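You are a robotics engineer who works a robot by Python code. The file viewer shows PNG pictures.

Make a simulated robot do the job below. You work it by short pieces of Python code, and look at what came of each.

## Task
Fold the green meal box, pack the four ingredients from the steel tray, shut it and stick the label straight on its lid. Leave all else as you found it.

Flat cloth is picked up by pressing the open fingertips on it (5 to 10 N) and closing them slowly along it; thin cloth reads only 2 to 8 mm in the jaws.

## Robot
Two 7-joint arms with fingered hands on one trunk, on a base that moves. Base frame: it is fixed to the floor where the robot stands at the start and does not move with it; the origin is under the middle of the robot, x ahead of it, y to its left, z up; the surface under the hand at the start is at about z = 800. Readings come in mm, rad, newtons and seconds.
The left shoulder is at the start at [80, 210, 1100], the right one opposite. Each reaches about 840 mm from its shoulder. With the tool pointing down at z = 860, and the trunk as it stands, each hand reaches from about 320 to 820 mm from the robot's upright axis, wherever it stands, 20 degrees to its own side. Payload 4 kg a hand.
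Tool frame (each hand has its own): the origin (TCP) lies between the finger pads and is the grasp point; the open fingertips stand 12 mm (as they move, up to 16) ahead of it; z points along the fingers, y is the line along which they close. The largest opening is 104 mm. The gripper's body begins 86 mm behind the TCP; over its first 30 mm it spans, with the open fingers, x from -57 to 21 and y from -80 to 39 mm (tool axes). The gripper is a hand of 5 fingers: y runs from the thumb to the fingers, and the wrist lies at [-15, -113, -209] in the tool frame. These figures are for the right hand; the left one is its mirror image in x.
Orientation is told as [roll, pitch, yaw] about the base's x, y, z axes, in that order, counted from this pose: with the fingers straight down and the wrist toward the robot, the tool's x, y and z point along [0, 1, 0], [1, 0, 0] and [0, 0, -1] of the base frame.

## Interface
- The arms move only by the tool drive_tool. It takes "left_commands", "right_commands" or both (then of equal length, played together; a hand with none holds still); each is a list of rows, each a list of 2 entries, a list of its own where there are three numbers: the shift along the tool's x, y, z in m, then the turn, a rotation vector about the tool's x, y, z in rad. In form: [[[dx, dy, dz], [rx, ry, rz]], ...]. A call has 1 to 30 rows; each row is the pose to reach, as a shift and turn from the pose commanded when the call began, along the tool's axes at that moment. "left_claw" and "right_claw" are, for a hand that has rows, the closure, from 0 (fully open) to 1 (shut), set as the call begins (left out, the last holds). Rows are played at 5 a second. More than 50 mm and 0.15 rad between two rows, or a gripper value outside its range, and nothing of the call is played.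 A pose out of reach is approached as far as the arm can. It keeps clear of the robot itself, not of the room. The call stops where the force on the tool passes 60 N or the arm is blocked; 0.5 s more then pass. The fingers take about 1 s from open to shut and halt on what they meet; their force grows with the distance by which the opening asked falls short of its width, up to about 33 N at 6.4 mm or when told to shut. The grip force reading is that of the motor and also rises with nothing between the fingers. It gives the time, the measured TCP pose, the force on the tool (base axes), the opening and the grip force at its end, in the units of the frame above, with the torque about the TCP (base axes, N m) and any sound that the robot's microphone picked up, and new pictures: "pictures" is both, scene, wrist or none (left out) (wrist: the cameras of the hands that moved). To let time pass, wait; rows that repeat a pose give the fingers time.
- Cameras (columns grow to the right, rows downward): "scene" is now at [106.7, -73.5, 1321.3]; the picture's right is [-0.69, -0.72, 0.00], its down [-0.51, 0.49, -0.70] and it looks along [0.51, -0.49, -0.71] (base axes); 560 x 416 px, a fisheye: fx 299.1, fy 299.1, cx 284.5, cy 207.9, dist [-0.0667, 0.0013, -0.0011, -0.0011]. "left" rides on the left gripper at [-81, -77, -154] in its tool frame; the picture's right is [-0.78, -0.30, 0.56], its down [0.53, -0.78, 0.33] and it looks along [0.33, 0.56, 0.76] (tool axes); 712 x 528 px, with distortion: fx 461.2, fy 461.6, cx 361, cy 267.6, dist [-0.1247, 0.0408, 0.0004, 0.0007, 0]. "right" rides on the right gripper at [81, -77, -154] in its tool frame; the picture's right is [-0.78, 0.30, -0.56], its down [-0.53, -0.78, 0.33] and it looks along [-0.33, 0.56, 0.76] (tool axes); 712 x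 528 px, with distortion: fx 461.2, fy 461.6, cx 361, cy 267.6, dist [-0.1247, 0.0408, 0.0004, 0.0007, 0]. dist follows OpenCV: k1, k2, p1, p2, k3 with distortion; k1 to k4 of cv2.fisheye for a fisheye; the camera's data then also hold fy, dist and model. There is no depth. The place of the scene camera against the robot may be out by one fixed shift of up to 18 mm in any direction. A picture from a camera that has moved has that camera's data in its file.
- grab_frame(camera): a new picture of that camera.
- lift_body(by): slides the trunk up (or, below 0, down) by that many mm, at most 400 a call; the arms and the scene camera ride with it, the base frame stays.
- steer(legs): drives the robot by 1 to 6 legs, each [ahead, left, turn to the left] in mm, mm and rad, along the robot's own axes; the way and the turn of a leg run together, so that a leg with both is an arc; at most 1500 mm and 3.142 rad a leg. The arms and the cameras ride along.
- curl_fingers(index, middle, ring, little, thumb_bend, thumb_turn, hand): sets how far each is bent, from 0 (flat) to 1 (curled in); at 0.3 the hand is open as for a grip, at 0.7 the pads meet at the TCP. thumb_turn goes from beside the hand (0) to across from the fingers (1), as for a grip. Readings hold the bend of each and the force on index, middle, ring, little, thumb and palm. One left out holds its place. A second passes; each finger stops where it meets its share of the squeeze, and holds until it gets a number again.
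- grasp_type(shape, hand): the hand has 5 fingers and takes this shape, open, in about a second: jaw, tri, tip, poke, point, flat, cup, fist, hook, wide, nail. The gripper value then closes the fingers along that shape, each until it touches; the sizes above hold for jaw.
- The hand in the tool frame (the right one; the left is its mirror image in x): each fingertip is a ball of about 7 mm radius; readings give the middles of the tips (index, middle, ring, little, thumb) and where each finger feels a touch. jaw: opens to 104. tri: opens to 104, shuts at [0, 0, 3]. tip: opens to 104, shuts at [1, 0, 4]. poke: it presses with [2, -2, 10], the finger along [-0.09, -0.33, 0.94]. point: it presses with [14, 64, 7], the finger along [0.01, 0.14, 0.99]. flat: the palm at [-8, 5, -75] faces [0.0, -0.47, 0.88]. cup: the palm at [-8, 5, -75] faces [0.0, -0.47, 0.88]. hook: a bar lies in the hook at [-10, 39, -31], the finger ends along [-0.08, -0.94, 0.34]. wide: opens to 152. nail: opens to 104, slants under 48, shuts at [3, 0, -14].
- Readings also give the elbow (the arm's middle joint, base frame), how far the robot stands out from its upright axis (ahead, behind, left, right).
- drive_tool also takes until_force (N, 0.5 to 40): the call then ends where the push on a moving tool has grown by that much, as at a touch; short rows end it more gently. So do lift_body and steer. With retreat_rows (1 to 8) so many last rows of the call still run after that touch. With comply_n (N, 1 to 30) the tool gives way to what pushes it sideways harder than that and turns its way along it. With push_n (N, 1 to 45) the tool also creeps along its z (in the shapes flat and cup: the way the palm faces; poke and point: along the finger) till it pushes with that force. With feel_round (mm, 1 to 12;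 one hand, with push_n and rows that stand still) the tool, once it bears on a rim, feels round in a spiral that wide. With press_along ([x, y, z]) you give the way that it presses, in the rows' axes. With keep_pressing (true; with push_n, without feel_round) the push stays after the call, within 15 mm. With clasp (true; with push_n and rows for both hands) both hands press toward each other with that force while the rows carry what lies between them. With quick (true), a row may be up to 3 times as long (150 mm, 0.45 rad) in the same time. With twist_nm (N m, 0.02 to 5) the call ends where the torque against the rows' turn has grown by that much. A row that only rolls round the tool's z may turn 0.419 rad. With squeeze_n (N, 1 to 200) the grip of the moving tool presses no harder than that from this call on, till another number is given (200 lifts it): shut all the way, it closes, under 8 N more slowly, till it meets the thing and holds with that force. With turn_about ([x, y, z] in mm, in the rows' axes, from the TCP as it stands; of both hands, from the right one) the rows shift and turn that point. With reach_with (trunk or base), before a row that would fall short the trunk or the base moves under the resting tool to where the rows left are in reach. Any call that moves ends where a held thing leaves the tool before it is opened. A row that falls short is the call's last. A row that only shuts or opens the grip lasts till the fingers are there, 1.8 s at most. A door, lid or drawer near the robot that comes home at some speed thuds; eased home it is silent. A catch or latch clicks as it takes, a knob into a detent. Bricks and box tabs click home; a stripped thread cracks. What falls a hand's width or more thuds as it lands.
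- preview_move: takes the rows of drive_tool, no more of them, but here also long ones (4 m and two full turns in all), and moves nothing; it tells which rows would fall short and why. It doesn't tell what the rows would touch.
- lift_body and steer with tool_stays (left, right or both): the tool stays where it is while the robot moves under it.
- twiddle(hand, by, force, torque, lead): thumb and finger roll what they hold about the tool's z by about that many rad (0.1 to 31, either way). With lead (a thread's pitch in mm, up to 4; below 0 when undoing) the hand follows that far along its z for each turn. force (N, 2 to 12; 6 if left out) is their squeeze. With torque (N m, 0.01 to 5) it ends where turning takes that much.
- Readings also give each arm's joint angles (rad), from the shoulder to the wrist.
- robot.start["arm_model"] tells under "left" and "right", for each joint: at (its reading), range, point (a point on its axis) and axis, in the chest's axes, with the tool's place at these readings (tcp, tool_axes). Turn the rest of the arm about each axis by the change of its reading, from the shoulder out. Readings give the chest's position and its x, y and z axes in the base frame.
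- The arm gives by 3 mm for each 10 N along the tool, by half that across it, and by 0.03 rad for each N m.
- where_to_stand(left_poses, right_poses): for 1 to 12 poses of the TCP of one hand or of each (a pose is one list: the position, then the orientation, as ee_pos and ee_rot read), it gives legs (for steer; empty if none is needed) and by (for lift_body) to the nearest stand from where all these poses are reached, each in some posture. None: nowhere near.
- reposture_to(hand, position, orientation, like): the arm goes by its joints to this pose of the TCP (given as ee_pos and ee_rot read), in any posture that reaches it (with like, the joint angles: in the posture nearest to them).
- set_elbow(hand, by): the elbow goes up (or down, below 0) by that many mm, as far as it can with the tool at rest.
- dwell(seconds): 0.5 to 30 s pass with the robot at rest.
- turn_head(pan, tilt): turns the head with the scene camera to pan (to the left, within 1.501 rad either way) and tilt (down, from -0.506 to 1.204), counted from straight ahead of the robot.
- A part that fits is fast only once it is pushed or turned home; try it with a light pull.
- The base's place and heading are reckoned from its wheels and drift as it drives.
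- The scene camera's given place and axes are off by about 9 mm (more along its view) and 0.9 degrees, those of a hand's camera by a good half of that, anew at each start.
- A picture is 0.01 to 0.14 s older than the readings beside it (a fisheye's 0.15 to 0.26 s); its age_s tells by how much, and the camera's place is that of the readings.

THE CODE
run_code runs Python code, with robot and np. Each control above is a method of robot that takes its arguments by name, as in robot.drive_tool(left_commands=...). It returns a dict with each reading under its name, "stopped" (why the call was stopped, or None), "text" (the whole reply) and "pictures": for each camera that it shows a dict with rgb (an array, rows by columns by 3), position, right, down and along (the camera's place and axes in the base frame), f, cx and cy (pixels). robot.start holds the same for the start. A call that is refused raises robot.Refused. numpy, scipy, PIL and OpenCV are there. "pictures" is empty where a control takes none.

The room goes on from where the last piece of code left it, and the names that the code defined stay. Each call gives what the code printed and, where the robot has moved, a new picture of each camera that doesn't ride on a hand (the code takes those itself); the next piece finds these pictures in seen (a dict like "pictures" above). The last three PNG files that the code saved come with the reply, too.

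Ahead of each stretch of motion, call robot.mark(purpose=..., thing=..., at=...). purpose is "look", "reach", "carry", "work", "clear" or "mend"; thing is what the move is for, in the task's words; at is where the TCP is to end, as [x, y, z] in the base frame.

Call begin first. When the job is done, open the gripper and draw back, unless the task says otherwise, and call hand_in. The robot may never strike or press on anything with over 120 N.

Request:
begin()

```text
The code runs in /workdir/runs/start0.
time_s: 0.0
left_ee_pos: [496.7, -45.3, 965.9]
left_ee_rot: [-0.001, 0.001, -0.001]
left_force: [-0.5, 0.6, 0.0]
left_wrist_torque: [-0.02, 0.01, 0.02]
left_opening: 103.7
left_grasp_force: 0.0
left_shape: jaw
left_bend: [0.3, 0.3, 0.3, 0.3, 0.3, 0.97]
left_finger forces: [0.0, 0.0, 0.1, 0.1, 0.0, 0.0]
left_fingertips: [[-6.0, 58.4, 3.5], [11.1, 59.4, 4.7], [28.2, 59.8, 0.0], [42.8, 57.7, -19.3], [0.8, -58.9, 2.3]]
left_joint angles: [-0.604, 0.974, -0.091, 1.59, -0.344, -2.012, 0.44]
left_elbow: [273.4, 77.1, 913.5]
right_ee_pos: [327.8, -490.3, 932.3]
right_ee_rot: [-0.001, 0.002, 0.0]
right_force: [0.0, 0.2, 0.8]
right_wrist_torque: [-0.01, 0.02, 0.03]
right_opening: 103.6
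right_grasp_force: 0.0
right_shape: jaw
right_bend: [0.3, 0.3, 0.3, 0.3, 0.3, 0.97]
right_finger forces: [0.0, 0.0, 0.0, 0.0, 0.0, 0.0]
right_fingertips: [[6.0, 57.8, 3.0], [-10.7, 59.6, 4.2], [-28.4, 59.3, 0.8], [-42.9, 56.8, -19.3], [-0.1, -59.1, 1.4]]
right_joint angles: [1.466, 0.813, -0.394, 1.869, 0.997, -2.012, -0.401]
right_elbow: [95.7, -414.8, 880.6]
trunk travel left (down, up): [-475.0, 365.0]
robot x, y, heading: [-0.4, -1.0, -0.0]
stands out: [573.0, 270.0, 298.0, 553.0]
chest position: [1.2, -1.4, 1099.8]
chest axes: [[1.0, 0.0, -0.002], [0.0, 1.0, 0.0017], [0.002, -0.0017, 1.0]]
head pan, tilt: [-0.766, 0.791]
at 0 s; pictures: scene
```

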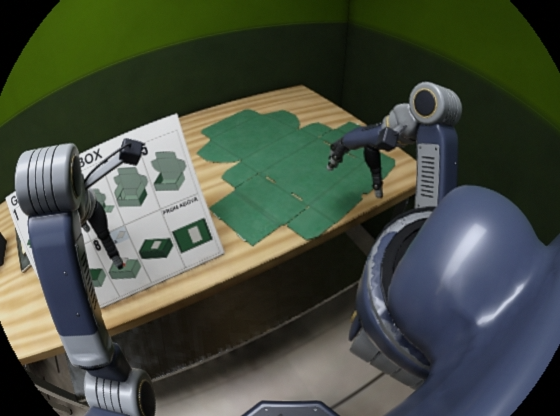

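```python
from PIL import Image
import cv2, json
print(robot.start.keys())
print(robot.start['arm_model'])
def save(p,name,scale=1):
    im=Image.fromarray(p['rgb'])
    if scale!=1: im=im.resize((int(im.width*scale),int(im.height*scale)),Image.LANCZOS)
    im.save(name)
for c in ['scene','left','right']:
    r=robot.grab_frame(camera=c)
    p=r['pictures'][c]
    print({k:v for k,v in p.items() if k!='rgb'})
    save(p,c+'.png',2 if c=='scene' else 1.5)
```

```text
dict_keys(['stopped', 'text', 'time_s', 'left_ee_pos', 'left_ee_rot', 'left_force', 'left_wrist_torque', 'left_opening', 'left_grasp_force', 'left_shape', 'left_bend', 'left_finger forces', 'left_fingertips', 'left_joint angles', 'left_elbow', 'right_ee_pos', 'right_ee_rot', 'right_force', 'right_wrist_torque', 'right_opening', 'right_grasp_force', 'right_shape', 'right_bend', 'right_finger forces', 'right_fingertips', 'right_joint angles', 'right_elbow', 'trunk travel left (down, up)', 'robot x, y, heading', 'stands out', 'chest position', 'chest axes', 'head pan, tilt', 'pictures', 'arm_model'])
{'left': {'at': [-0.60406, 0.97407, -0.09163, 1.58965, -0.3447, -2.01236, 0.43947], 'range': [[-1.8675, 1.8675], [-1.15192, 2.16421], [-2.56563, 2.56563], [0.03491, 2.56563], [-2.86234, 2.86234], [-2.00713, 2.00713], [-3.00197, 3.00197]], 'point': [[77.7, 212.0, 69.9], [77.8, 211.9, -0.1], [139.2, 169.5, -50.5], [274.2, 78.5, -184.5], [298.3, 51.3, -93.4], [378.6, -26.8, 77.0], [420.9, -26.9, 21.2]], 'axis': [[-0.002, 0.0017, 1.0], [-0.568, -0.823, 0.0003], [-0.6819, 0.4708, 0.5597], [-0.6078, -0.7905, -0.0755], [-0.394, 0.3827, -0.8356], [-0.3391, -0.9056, -0.2549], [-0.604, 0.0018, 0.797]], 'slides': [False, False, False, False, False, False, False], 'tcp': [492.7, -42.2, -131.8], 'tool_axes': [[0.0, 1.0, -0.0023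], [1.0, 0.0, 0.0027], [0.0027, -0.0023, -1.0]]}, 'right': {'at': [1.46625, 0.8135, -0.39479, 1.8689, 0.99693, -2.01289, -0.40125], 'range': [[-1.8675, 1.8675], [-1.15192, 2.16421], [-2.56563, 2.56563], [0.03491, 2.56563], [-2.86234, 2.86234], [-2.00713, 2.00713], [-3.00197, 3.00197]], 'point': [[77.7, -208.0, 70.6], [77.8, -208.1, 0.6], [84.7, -273.2, -61.1], [92.0, -413.5, -218.5], [126.8, -429.8, -128.3], [209.4, -501.4, 44.0], [251.7, -501.5, -11.8]], 'axis': [[0.002, -0.0017, -1.0], [-0.9945, -0.1044, -0.0018], [0.0773, -0.7239, -0.6856], [-0.891, -0.3587, 0.2783], [0.405, -0.3508, 0.8444], [-0.3114, -0.9212, -0.2333], [0.6038, -0.0022, -0.7971]], 'slides': [False, False, False, False, False, False, False], 'tcp': [323.4, -487.0, -165.0], 'tool_axes': [[0.0001, 1.0, -0.0027], [1.0, -0.0001, 0.0025], [0.0025, -0.0027, -1.0]]}}
{'position': array([ 106.7,  -73.5, 1321.3]), 'right': array([-6.933e-01, -7.207e-01,  1.000e-04]), 'down': array([-0.5135,  0.4938, -0.7018]), 'along': array([ 0.5057, -0.4866, -0.7124]), 'f': 299.1, 'cx': 284.5, 'cy': 207.9, 'fy': 299.1, 'dist': array([-0.0667,  0.0013, -0.0011, -0.0011]), 'model': 'fisheye', 'age_s': 0.234}
{'position': array([ 420.2, -126.4, 1119.7]), 'right': array([-0.2967, -0.7754, -0.5574]), 'down': array([-0.7771,  0.5352, -0.3309]), 'along': array([ 0.5549,  0.3351, -0.7615]), 'f': 461.2, 'cx': 361.0, 'cy': 267.6, 'fy': 461.6, 'dist': array([-0.1247,  0.0408,  0.0004,  0.0007,  0.    ]), 'model': 'radial', 'age_s': 0.016}
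{'position': array([ 250.5, -408.5, 1085.6]), 'right': array([ 0.2954, -0.7775,  0.5552]), 'down': array([-0.7774, -0.5335, -0.3334]), 'along': array([ 0.5554, -0.3331, -0.7619]), 'f': 461.2, 'cx': 361.0, 'cy': 267.6, 'fy': 461.6, 'dist': array([-0.1247,  0.0408,  0.0004,  0.0007,  0.    ]), 'model': 'radial', 'age_s': 0.019}
at 0 s; pictures: scene.png, left.png, right.png
```

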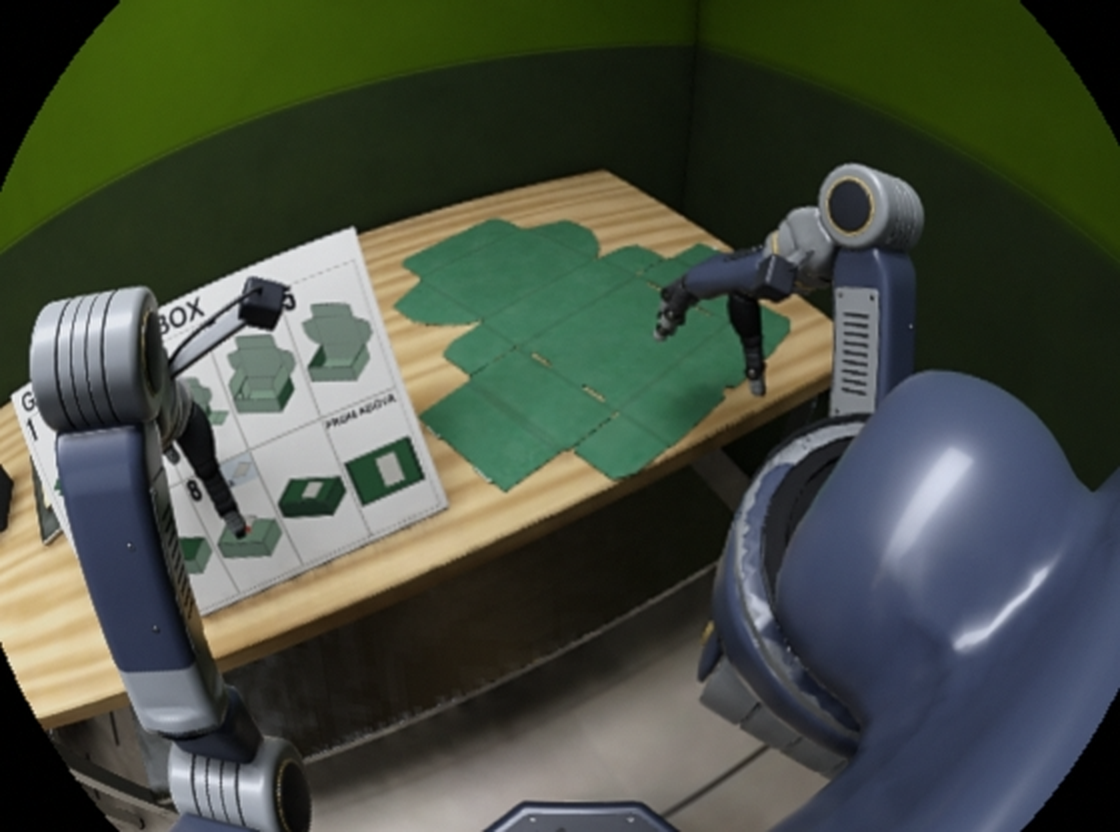

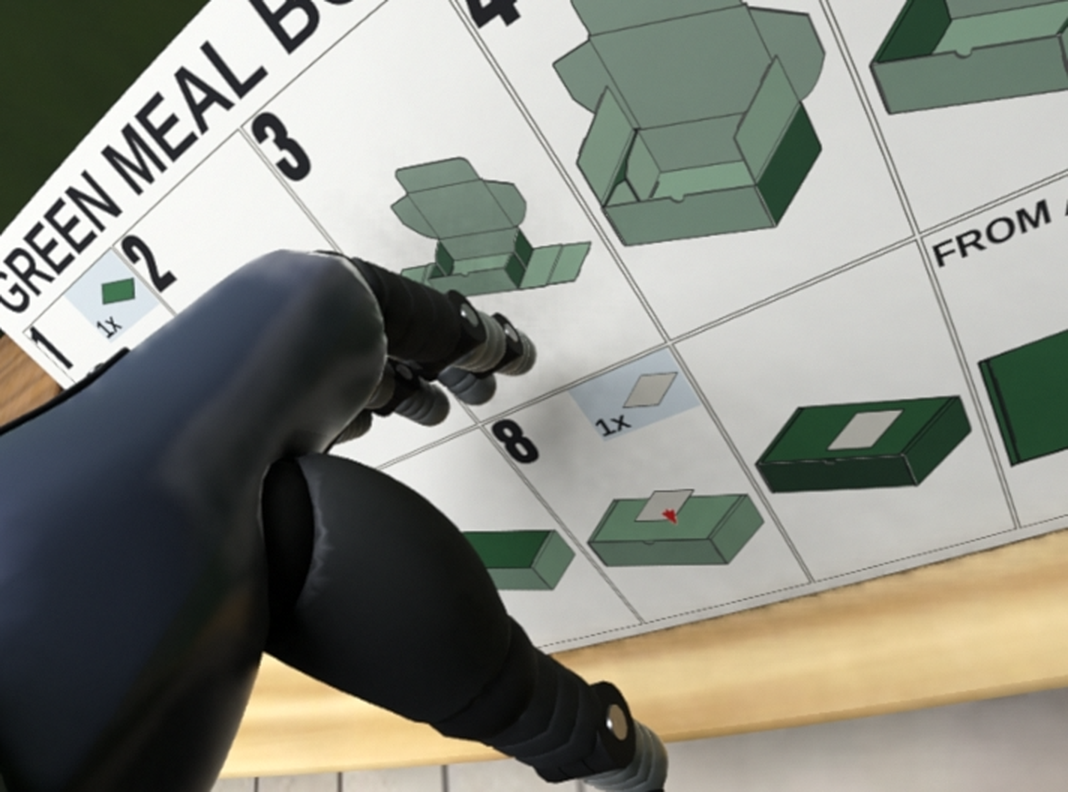

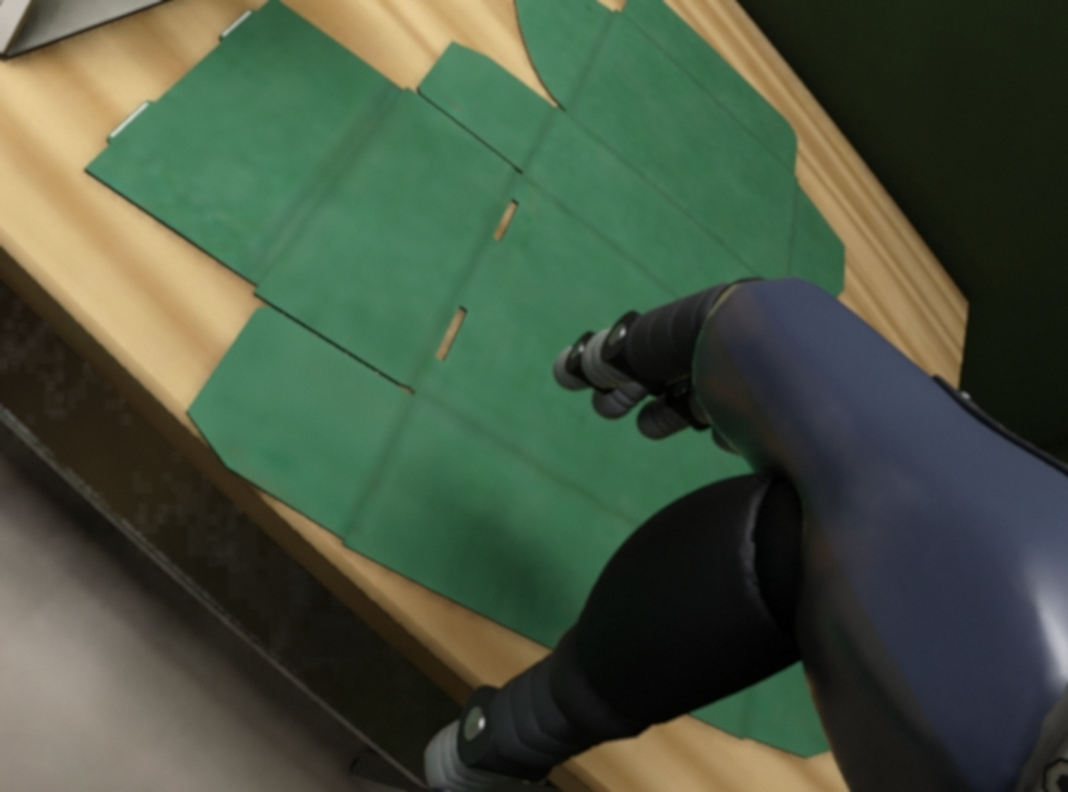

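```python
robot.mark(purpose="look", thing="steel tray and label", at=[497,-45,966])
r=robot.turn_head(pan=0.45,tilt=0.7)
p=r['pictures']['scene']; P_left0=p
print({k:v for k,v in p.items() if k!='rgb'})
save(p,'scene.png',2)
```

```text
{'position': array([ 130.3,   45. , 1331. ]), 'right': array([ 0.4354, -0.9002, -0.0024]), 'down': array([-0.5815, -0.2792, -0.7642]), 'along': array([ 0.6873,  0.3341, -0.645 ]), 'f': 299.1, 'cx': 284.5, 'cy': 207.9, 'fy': 299.1, 'dist': array([-0.0667,  0.0013, -0.0011, -0.0011]), 'model': 'fisheye', 'age_s': 0.241}
at 2 s; pictures: scene, scene.png
```

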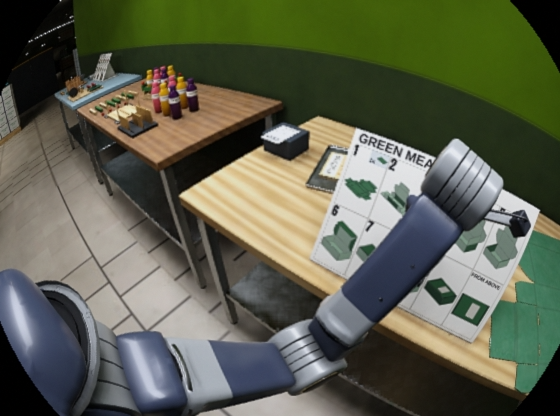

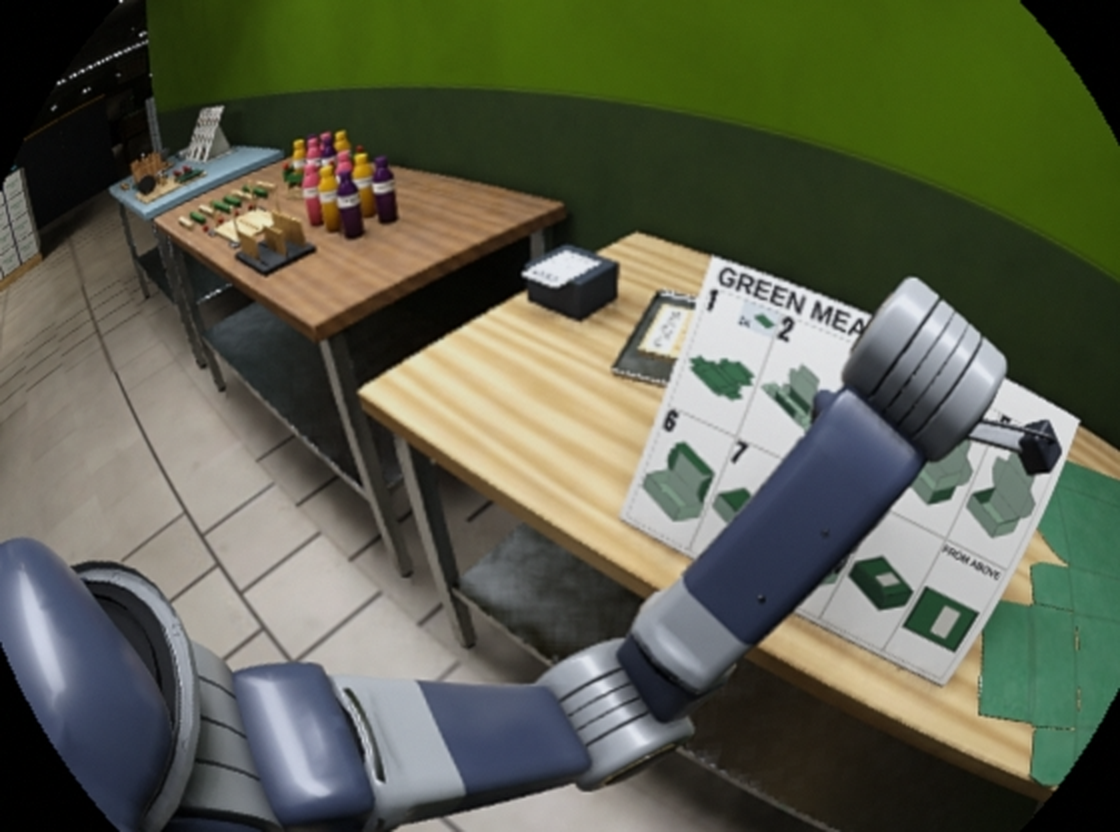

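```python
from scipy.spatial.transform import Rotation as Rot
def proj(p,X):
    X=np.asarray(X,float); sh=X.shape[:-1]; X=X.reshape(-1,3)-p['position']
    x=X@p['right']; y=X@p['down']; z=X@p['along']
    d=p['dist']
    if p['model']=='fisheye':
        rr=np.hypot(x,y)+1e-9; th=np.arctan2(rr,z)
        td=th*(1+d[0]*th**2+d[1]*th**4+d[2]*th**6+d[3]*th**8)
        u=p['f']*td*x/rr+p['cx']; v=p['fy']*td*y/rr+p['cy']
        bad=th>1.4
    else:
        a=x/z;b=y/z;r2=a*a+b*b
        k=1+d[0]*r2+d[1]*r2**2+d[4]*r2**3
        u=p['f']*(a*k+2*d[2]*a*b+d[3]*(r2+2*a*a))+p['cx']; v=p['fy']*(b*k+d[2]*(r2+2*b*b)+2*d[3]*a*b)+p['cy']
        bad=(z<=1)|(r2>2.0)
    u=np.where(bad,-1e4,u);v=np.where(bad,-1e4,v)
    return np.stack([u,v],-1).reshape(sh+(2,))
def ray(p,u,v):
    K=np.array([[p['f'],0,p['cx']],[0,p['fy'],p['cy']],[0,0,1.]])
    pt=np.array([[[u,v]]],float)
    if p['model']=='fisheye': n=cv2.fisheye.undistortPoints(pt,K,np.array(p['dist'],float))[0,0]
    else: n=cv2.undistortPointsIter(pt,K,np.array(p['dist'],float),None,None,(3,100,1e-9))[0,0]
    d=n[0]*p['right']+n[1]*p['down']+p['along']; return d/np.linalg.norm(d)
def onz(p,u,v,z):
    d=ray(p,u,v); t=(z-p['position'][2])/d[2]; return p['position']+t*d
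def tri(*obs):
    A=np.zeros((3,3));b=np.zeros(3);L=[]
    for p,u,v in obs:
        d=ray(p,u,v);M=np.eye(3)-np.outer(d,d);A+=M;b+=M@p['position'];L.append((M,p['position']))
    X=np.linalg.solve(A,b); return X,[float(np.linalg.norm(M@(X-o))) for M,o in L]
def ortho(p,xr,yr,z,s=2,grid=50,name=None):
    # image: up = +x, left = +y
    xs=np.arange(xr[1],xr[0],-1/s); ys=np.arange(yr[1],yr[0],-1/s)
    X,Y=np.meshgrid(xs,ys,indexing='ij')
    uv=proj(p,np.stack([X,Y,np.full_like(X,z)],-1)).astype(np.float32)
    im=cv2.remap(p['rgb'],uv[...,0],uv[...,1],cv2.INTER_CUBIC)
    im=np.ascontiguousarray(im)
    if grid:
        ov=im.copy()
        for x in np.arange(np.ceil(xr[0]/grid)*grid,xr[1],grid):
            r_=int((xr[1]-x)*s); cv2.line(ov,(0,r_),(im.shape[1],r_),(255,255,255),1); cv2.putText(im,str(int(x)),(2,r_-2),0,0.45,(255,0,0),1);cv2.putText(ov,str(int(x)),(2,r_-2),0,0.45,(255,0,0),1)
        for y in np.arange(np.ceil(yr[0]/grid)*grid,yr[1],grid):
            c_=int((yr[1]-y)*s); cv2.line(ov,(c_,0),(c_,im.shape[0]),(255,255,255),1); cv2.putText(im,str(int(y)),(c_+2,12),0,0.45,(255,0,0),1);cv2.putText(ov,str(int(y)),(c_+2,12),0,0.45,(255,0,0),1)
        im=cv2.addWeighted(im,0.75,ov,0.25,0)
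    if name: Image.fromarray(im).save(name)
    return im
S0=robot.start['pictures']['scene']
R0=robot.grab_frame(camera='right')['pictures']['right']
L0=robot.grab_frame(camera='left')['pictures']['left']
ortho(S0,(200,900),(-900,-100),800,s=1.4,name='a.png')
ortho(R0,(200,900),(-900,-100),800,s=1.4,name='b.png')
ortho(P_left0,(200,1000),(-400,700),800,s=1.1,name='c.png')
```

```text
at 2 s; pictures: a.png, b.png, c.png
```

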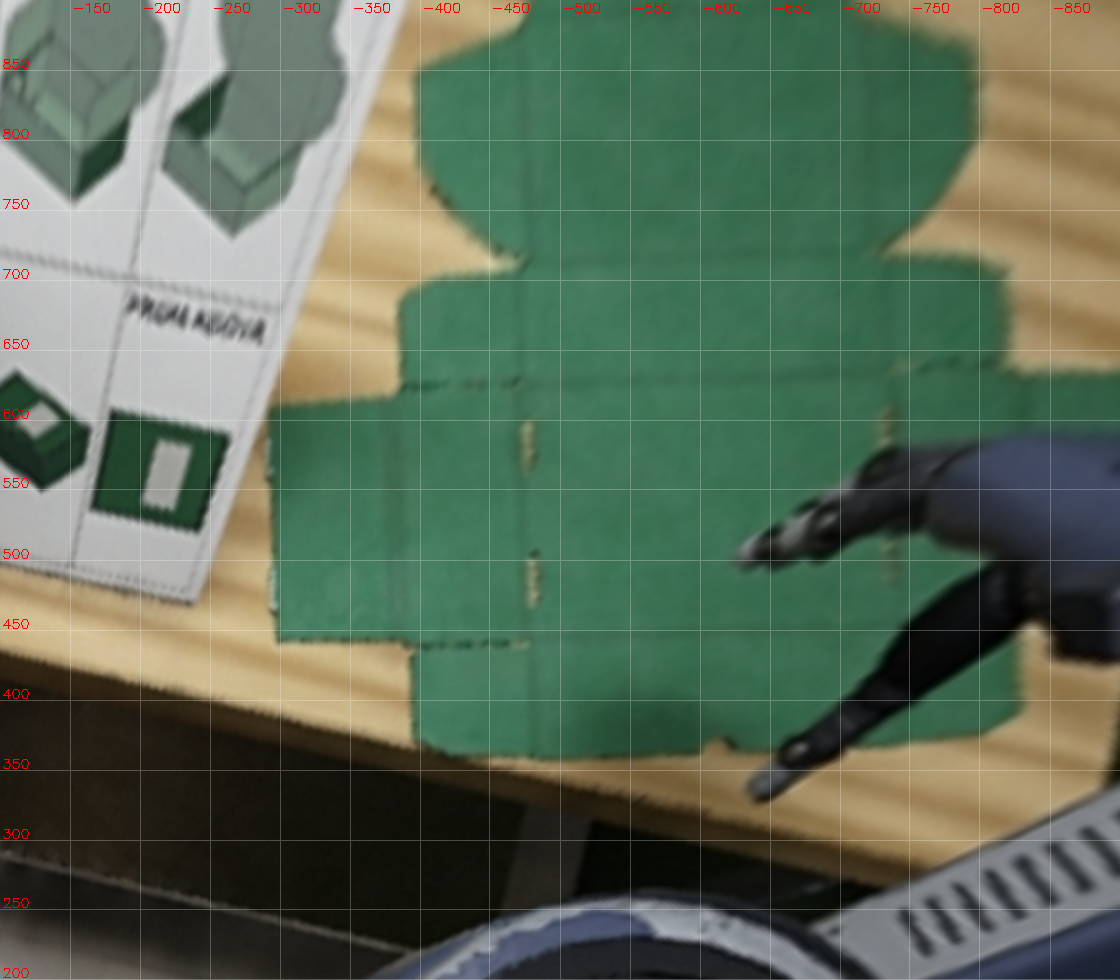

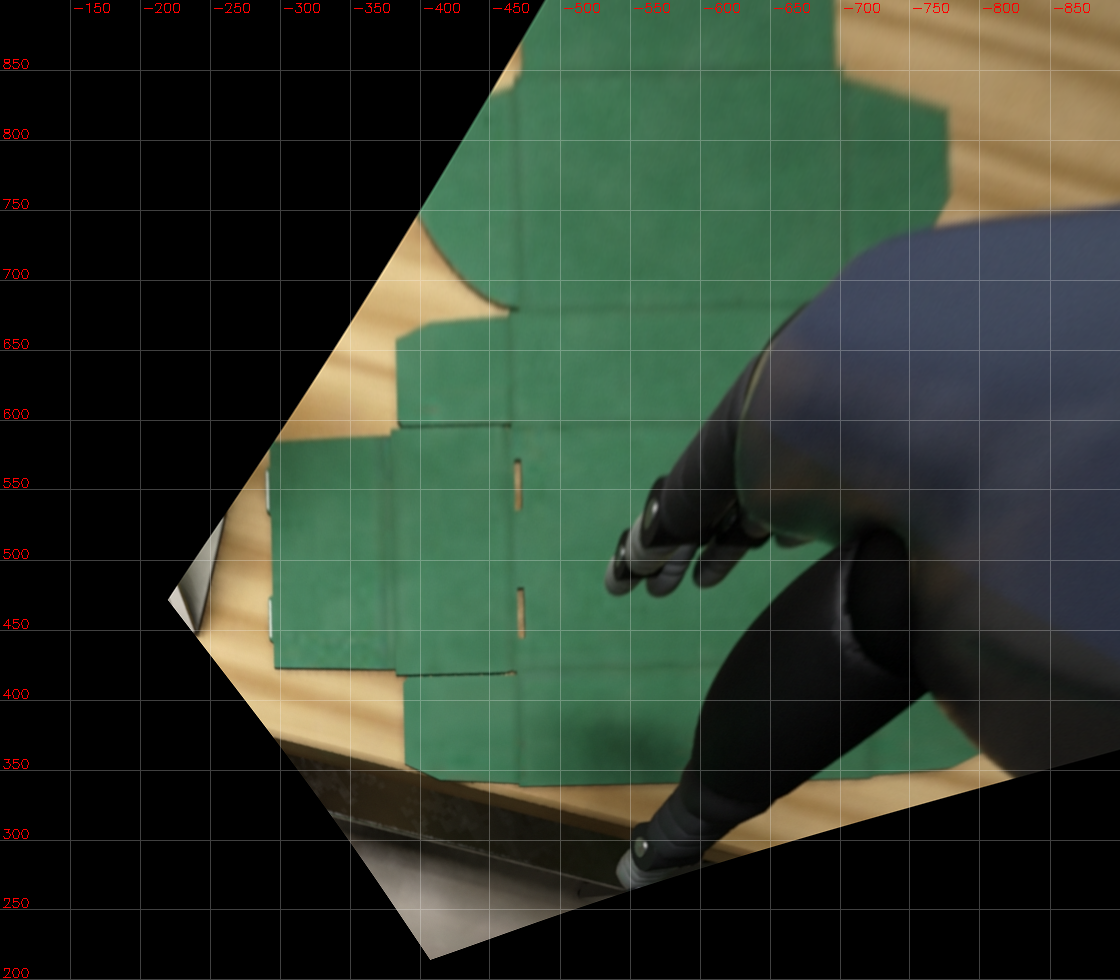

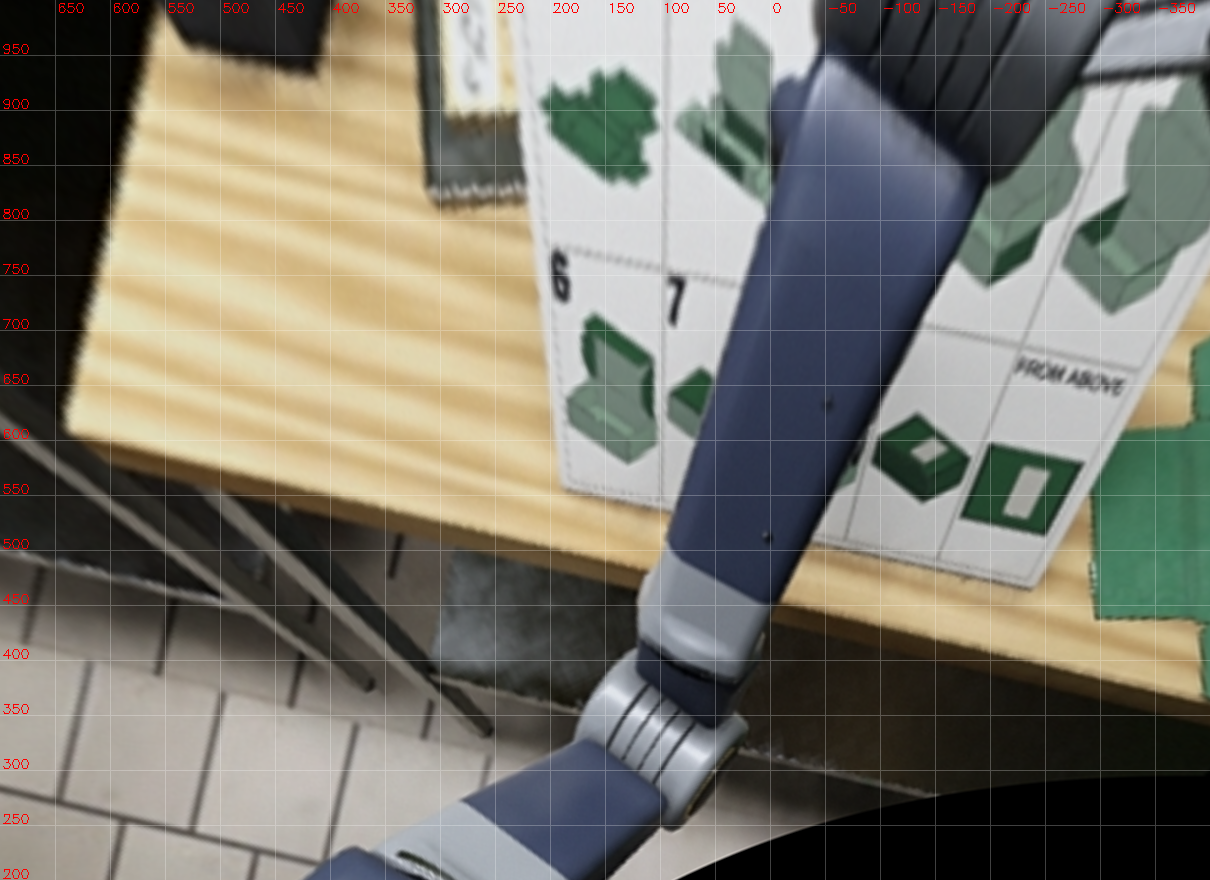

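```python
robot.mark(purpose="look", thing="room beside the green meal box", at=[328,-490,932])
r=robot.turn_head(pan=-1.3,tilt=0.6)
p=r['pictures']['scene']; P_right0=p
print({k:v for k,v in p.items() if k!='rgb'})
save(p,'scene.png',2)
```

```text
{'position': array([  63. , -112. , 1342.1]), 'right': array([-0.9636, -0.2672,  0.0014]), 'down': array([-0.1523,  0.545 , -0.8245]), 'along': array([ 0.2195, -0.7947, -0.5659]), 'f': 299.1, 'cx': 284.5, 'cy': 207.9, 'fy': 299.1, 'dist': array([-0.0667,  0.0013, -0.0011, -0.0011]), 'model': 'fisheye', 'age_s': 0.242}
at 4 s; pictures: scene, scene.png
```

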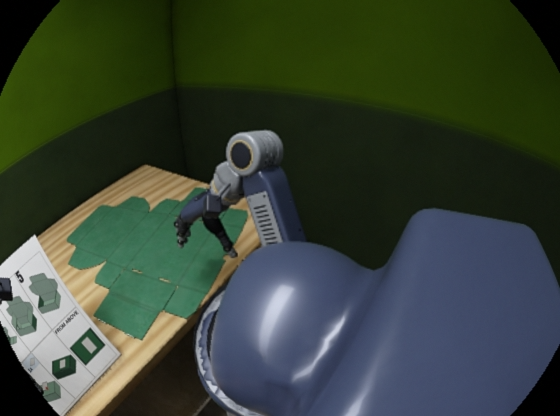

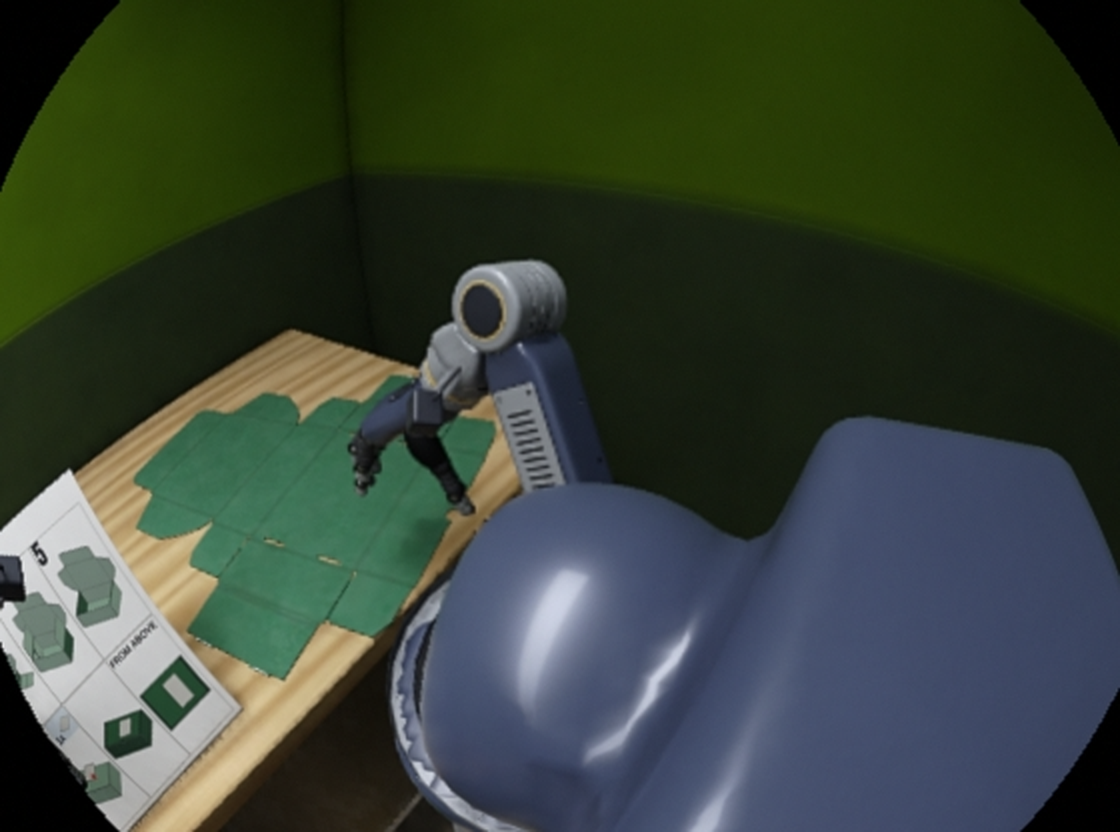

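```python
np.set_printoptions(precision=1,suppress=True,linewidth=160)
print('table far right corner',onz(S0,603/2,171/2,800),onz(P_right0,292/2,330/2,800))
print('table far left',onz(P_left0,637/2,233/2,800),'near left',onz(P_left0,360/2,388/2,800))
print('corner dado',tri((S0,694/2,45/2),(P_right0,353/2,176/2)))
for z in (1000,1100,1150,1200):
    print(z,'corner',onz(S0,694/2,45/2,z),onz(P_right0,353/2,176/2,z),'right wall',onz(P_right0,600/2,192/2,z),onz(P_right0,900/2,253/2,z),'back wall',onz(P_right0,100/2,300/2,z),onz(P_left0,430/2,88/2,z),onz(P_left0,800/2,140/2,z))
# card corners
print('card BR',onz(S0,448/2,508/2,800),onz(P_left0,945/2,685/2,800),'BL',onz(P_left0,622/2,518/2,800))
print('card TR',tri((S0,354/2,227/2),(P_left0,1079/2,420/2),(P_right0,70/2,471/2)))
print('card TL',tri((S0,12/2,394/2),(P_left0,713/2,256/2)))
print('blank corner',tri((S0,505/2,492/2),(R0,85/1.5,171/1.5),(P_left0,979/2,714/2)))
print('blank ear corner',tri((S0,613/2,480/2),(R0,188/1.5,413/1.5)))
```

```text
table far right corner [  996.9 -1039.4   800. ] [  981.2 -1038.1   800. ]
table far left [1354.1  463.6  800. ] near left [616.5 639.3 800. ]
corner dado (array([  997.4, -1378.1,  1089.8]), [7.757895397354046, 7.757895397353724])
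1000 corner [ 1383.6 -1932.5  1000. ] [ 1293.8 -1789.6  1000. ] right wall [  388.8 -1584.7  1000. ] [ -357.9 -1430.7  1000. ] back wall [1380.9 -758.5 1000. ] [2179.5 1696.1 1000. ] [1856.3  154.  1000. ]
1100 corner [  986.2 -1353.9  1100. ] [  934.  -1299.2  1100. ] right wall [  293.6 -1154.2  1100. ] [ -234.9 -1045.2  1100. ] back wall [ 995.6 -569.5 1100. ] [1560.4 1197.3 1100. ] [1334.8  121.1 1100. ]
1150 corner [  787.5 -1064.6  1150. ] [  754.2 -1054.   1150. ] right wall [ 246. -939. 1150.] [-173.3 -852.5 1150. ] back wall [ 803. -475. 1150.] [1250.9  947.9 1150. ] [1074.1  104.6 1150. ]
1200 corner [ 588.8 -775.3 1200. ] [ 574.3 -808.8 1200. ] right wall [ 198.3 -723.7 1200. ] [-111.8 -659.7 1200. ] back wall [ 610.4 -380.5 1200. ] [ 941.3  698.4 1200. ] [ 813.4   88.1 1200. ]
card BR [ 466.5 -237.3  800. ] [ 466.  -242.4  800. ] BL [557.4 184.8 800. ]
card TR (array([ 610.5, -269.7, 1074.1]), [1.552083156586844, 1.090939178244738, 2.594516275274092])
card TL (array([ 732.1,  160.2, 1061.8]), [0.063639424973974, 0.0636394249739566])
blank corner (array([ 432.4, -295.3,  802. ]), [6.020309822180893, 9.65800533934057, 3.6413432092030886])
blank ear corner (array([ 357.8, -389.1,  809.9]), [7.0248763379550745, 7.024876337955213])
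at 4 s; pictures: none, as the robot has not moved
```

```python
AM=robot.start['arm_model']
R_DOWN=np.array([[0,1,0],[1,0,0],[0,0,-1.]]).T
def rpy2R(rpy): return Rot.from_euler('xyz',rpy).as_matrix()@R_DOWN
def R2rpy(R): return Rot.from_matrix(R@R_DOWN.T).as_euler('xyz')
def fk(hand,q):
    m=AM[hand]; R=np.eye(3); t=np.zeros(3); pts=[];axs=[]
    for i in range(7):
        a=np.array(m['axis'][i]);a=a/np.linalg.norm(a); p=np.array(m['point'][i])
        pts.append(R@p+t); axs.append(R@a)
        Ri=Rot.from_rotvec(a*(q[i]-m['at'][i])).as_matrix()
        t=R@(p-Ri@p)+t; R=R@Ri
    return R@np.array(m['tcp'])+t, R@np.array(m['tool_axes']).T, np.array(pts), np.array(axs)
for h in ('left','right'):
    print(fk(h,robot.start[h+'_joint angles'])[:2])
    p,R,pts,ax=fk(h,np.zeros(7)); print(p,R,pts,ax,sep='\n')
# rectify card
BR=np.array([466,-240,803.]);BL=np.array([560,185,803.]);TR=np.array([610,-272,1072.])
def rect(p,O,U,V,s=2.5,m=30):
    lu=np.linalg.norm(U);lv=np.linalg.norm(V)
    us=np.arange(-m,lu+m,1/s);vs=np.arange(lv+m,-m,-1/s)
    VV,UU=np.meshgrid(vs,us,indexing='ij')
    X=O+UU[...,None]*U/lu+VV[...,None]*V/lv
    uv=proj(p,X).astype(np.float32)
    return cv2.remap(p['rgb'],uv[...,0],uv[...,1],cv2.INTER_CUBIC)
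Image.fromarray(rect(L0,BL,BR-BL,TR-BR,s=3)).save('a.png')
Image.fromarray(rect(P_left0,BL,BR-BL,TR-BR,s=2.2)).save('b.png')
Image.fromarray(R0['rgb'][0:300,30:400]).resize((1480,1200),Image.BICUBIC).save('c.png')
```

```text
(array([ 492.7,  -42.3, -131.7]), array([[-0.,  1.,  0.],
       [ 1.,  0., -0.],
       [-0.,  0., -1.]]))
[  44.3  195.5 -835.4]
[[-0.   0.8 -0.6]
 [ 1.  -0.  -0. ]
 [-0.  -0.6 -0.8]]
[[  77.7  212.    69.9]
 [  77.8  211.9   -0.1]
 [  78.   211.7  -90.1]
 [  58.4  211.3 -300.1]
 [  78.6  211.2 -396.1]
 [  79.   210.8 -600. ]
 [  79.1  210.7 -670. ]]
[[-0.  0.  1.]
 [-0. -1.  0.]
 [-0.  0.  1.]
 [-0. -1.  0.]
 [-0.  0.  1.]
 [ 0. -1.  0.]
 [-0.  0.  1.]]
(array([ 323.6, -487. , -164.9]), array([[ 0.,  1.,  0.],
       [ 1., -0., -0.],
       [-0.,  0., -1.]]))
[  44.3 -194.6 -834.9]
[[-0.   0.8 -0.6]
 [ 1.  -0.  -0. ]
 [-0.  -0.6 -0.8]]
[[  77.7 -208.    70.6]
 [  77.8 -208.2    0.6]
 [  78.  -208.4  -89.4]
 [  58.4 -208.7 -299.4]
 [  78.7 -208.8 -395.4]
 [  79.1 -209.2 -599.4]
 [  79.3 -209.2 -669.4]]
[[ 0. -0. -1.]
 [ 0. -1.  0.]
 [ 0. -0. -1.]
 [ 0. -1.  0.]
 [ 0. -0. -1.]
 [ 0. -1.  0.]
 [ 0. -0. -1.]]
at 4 s; pictures: a.png, b.png, c.png
```

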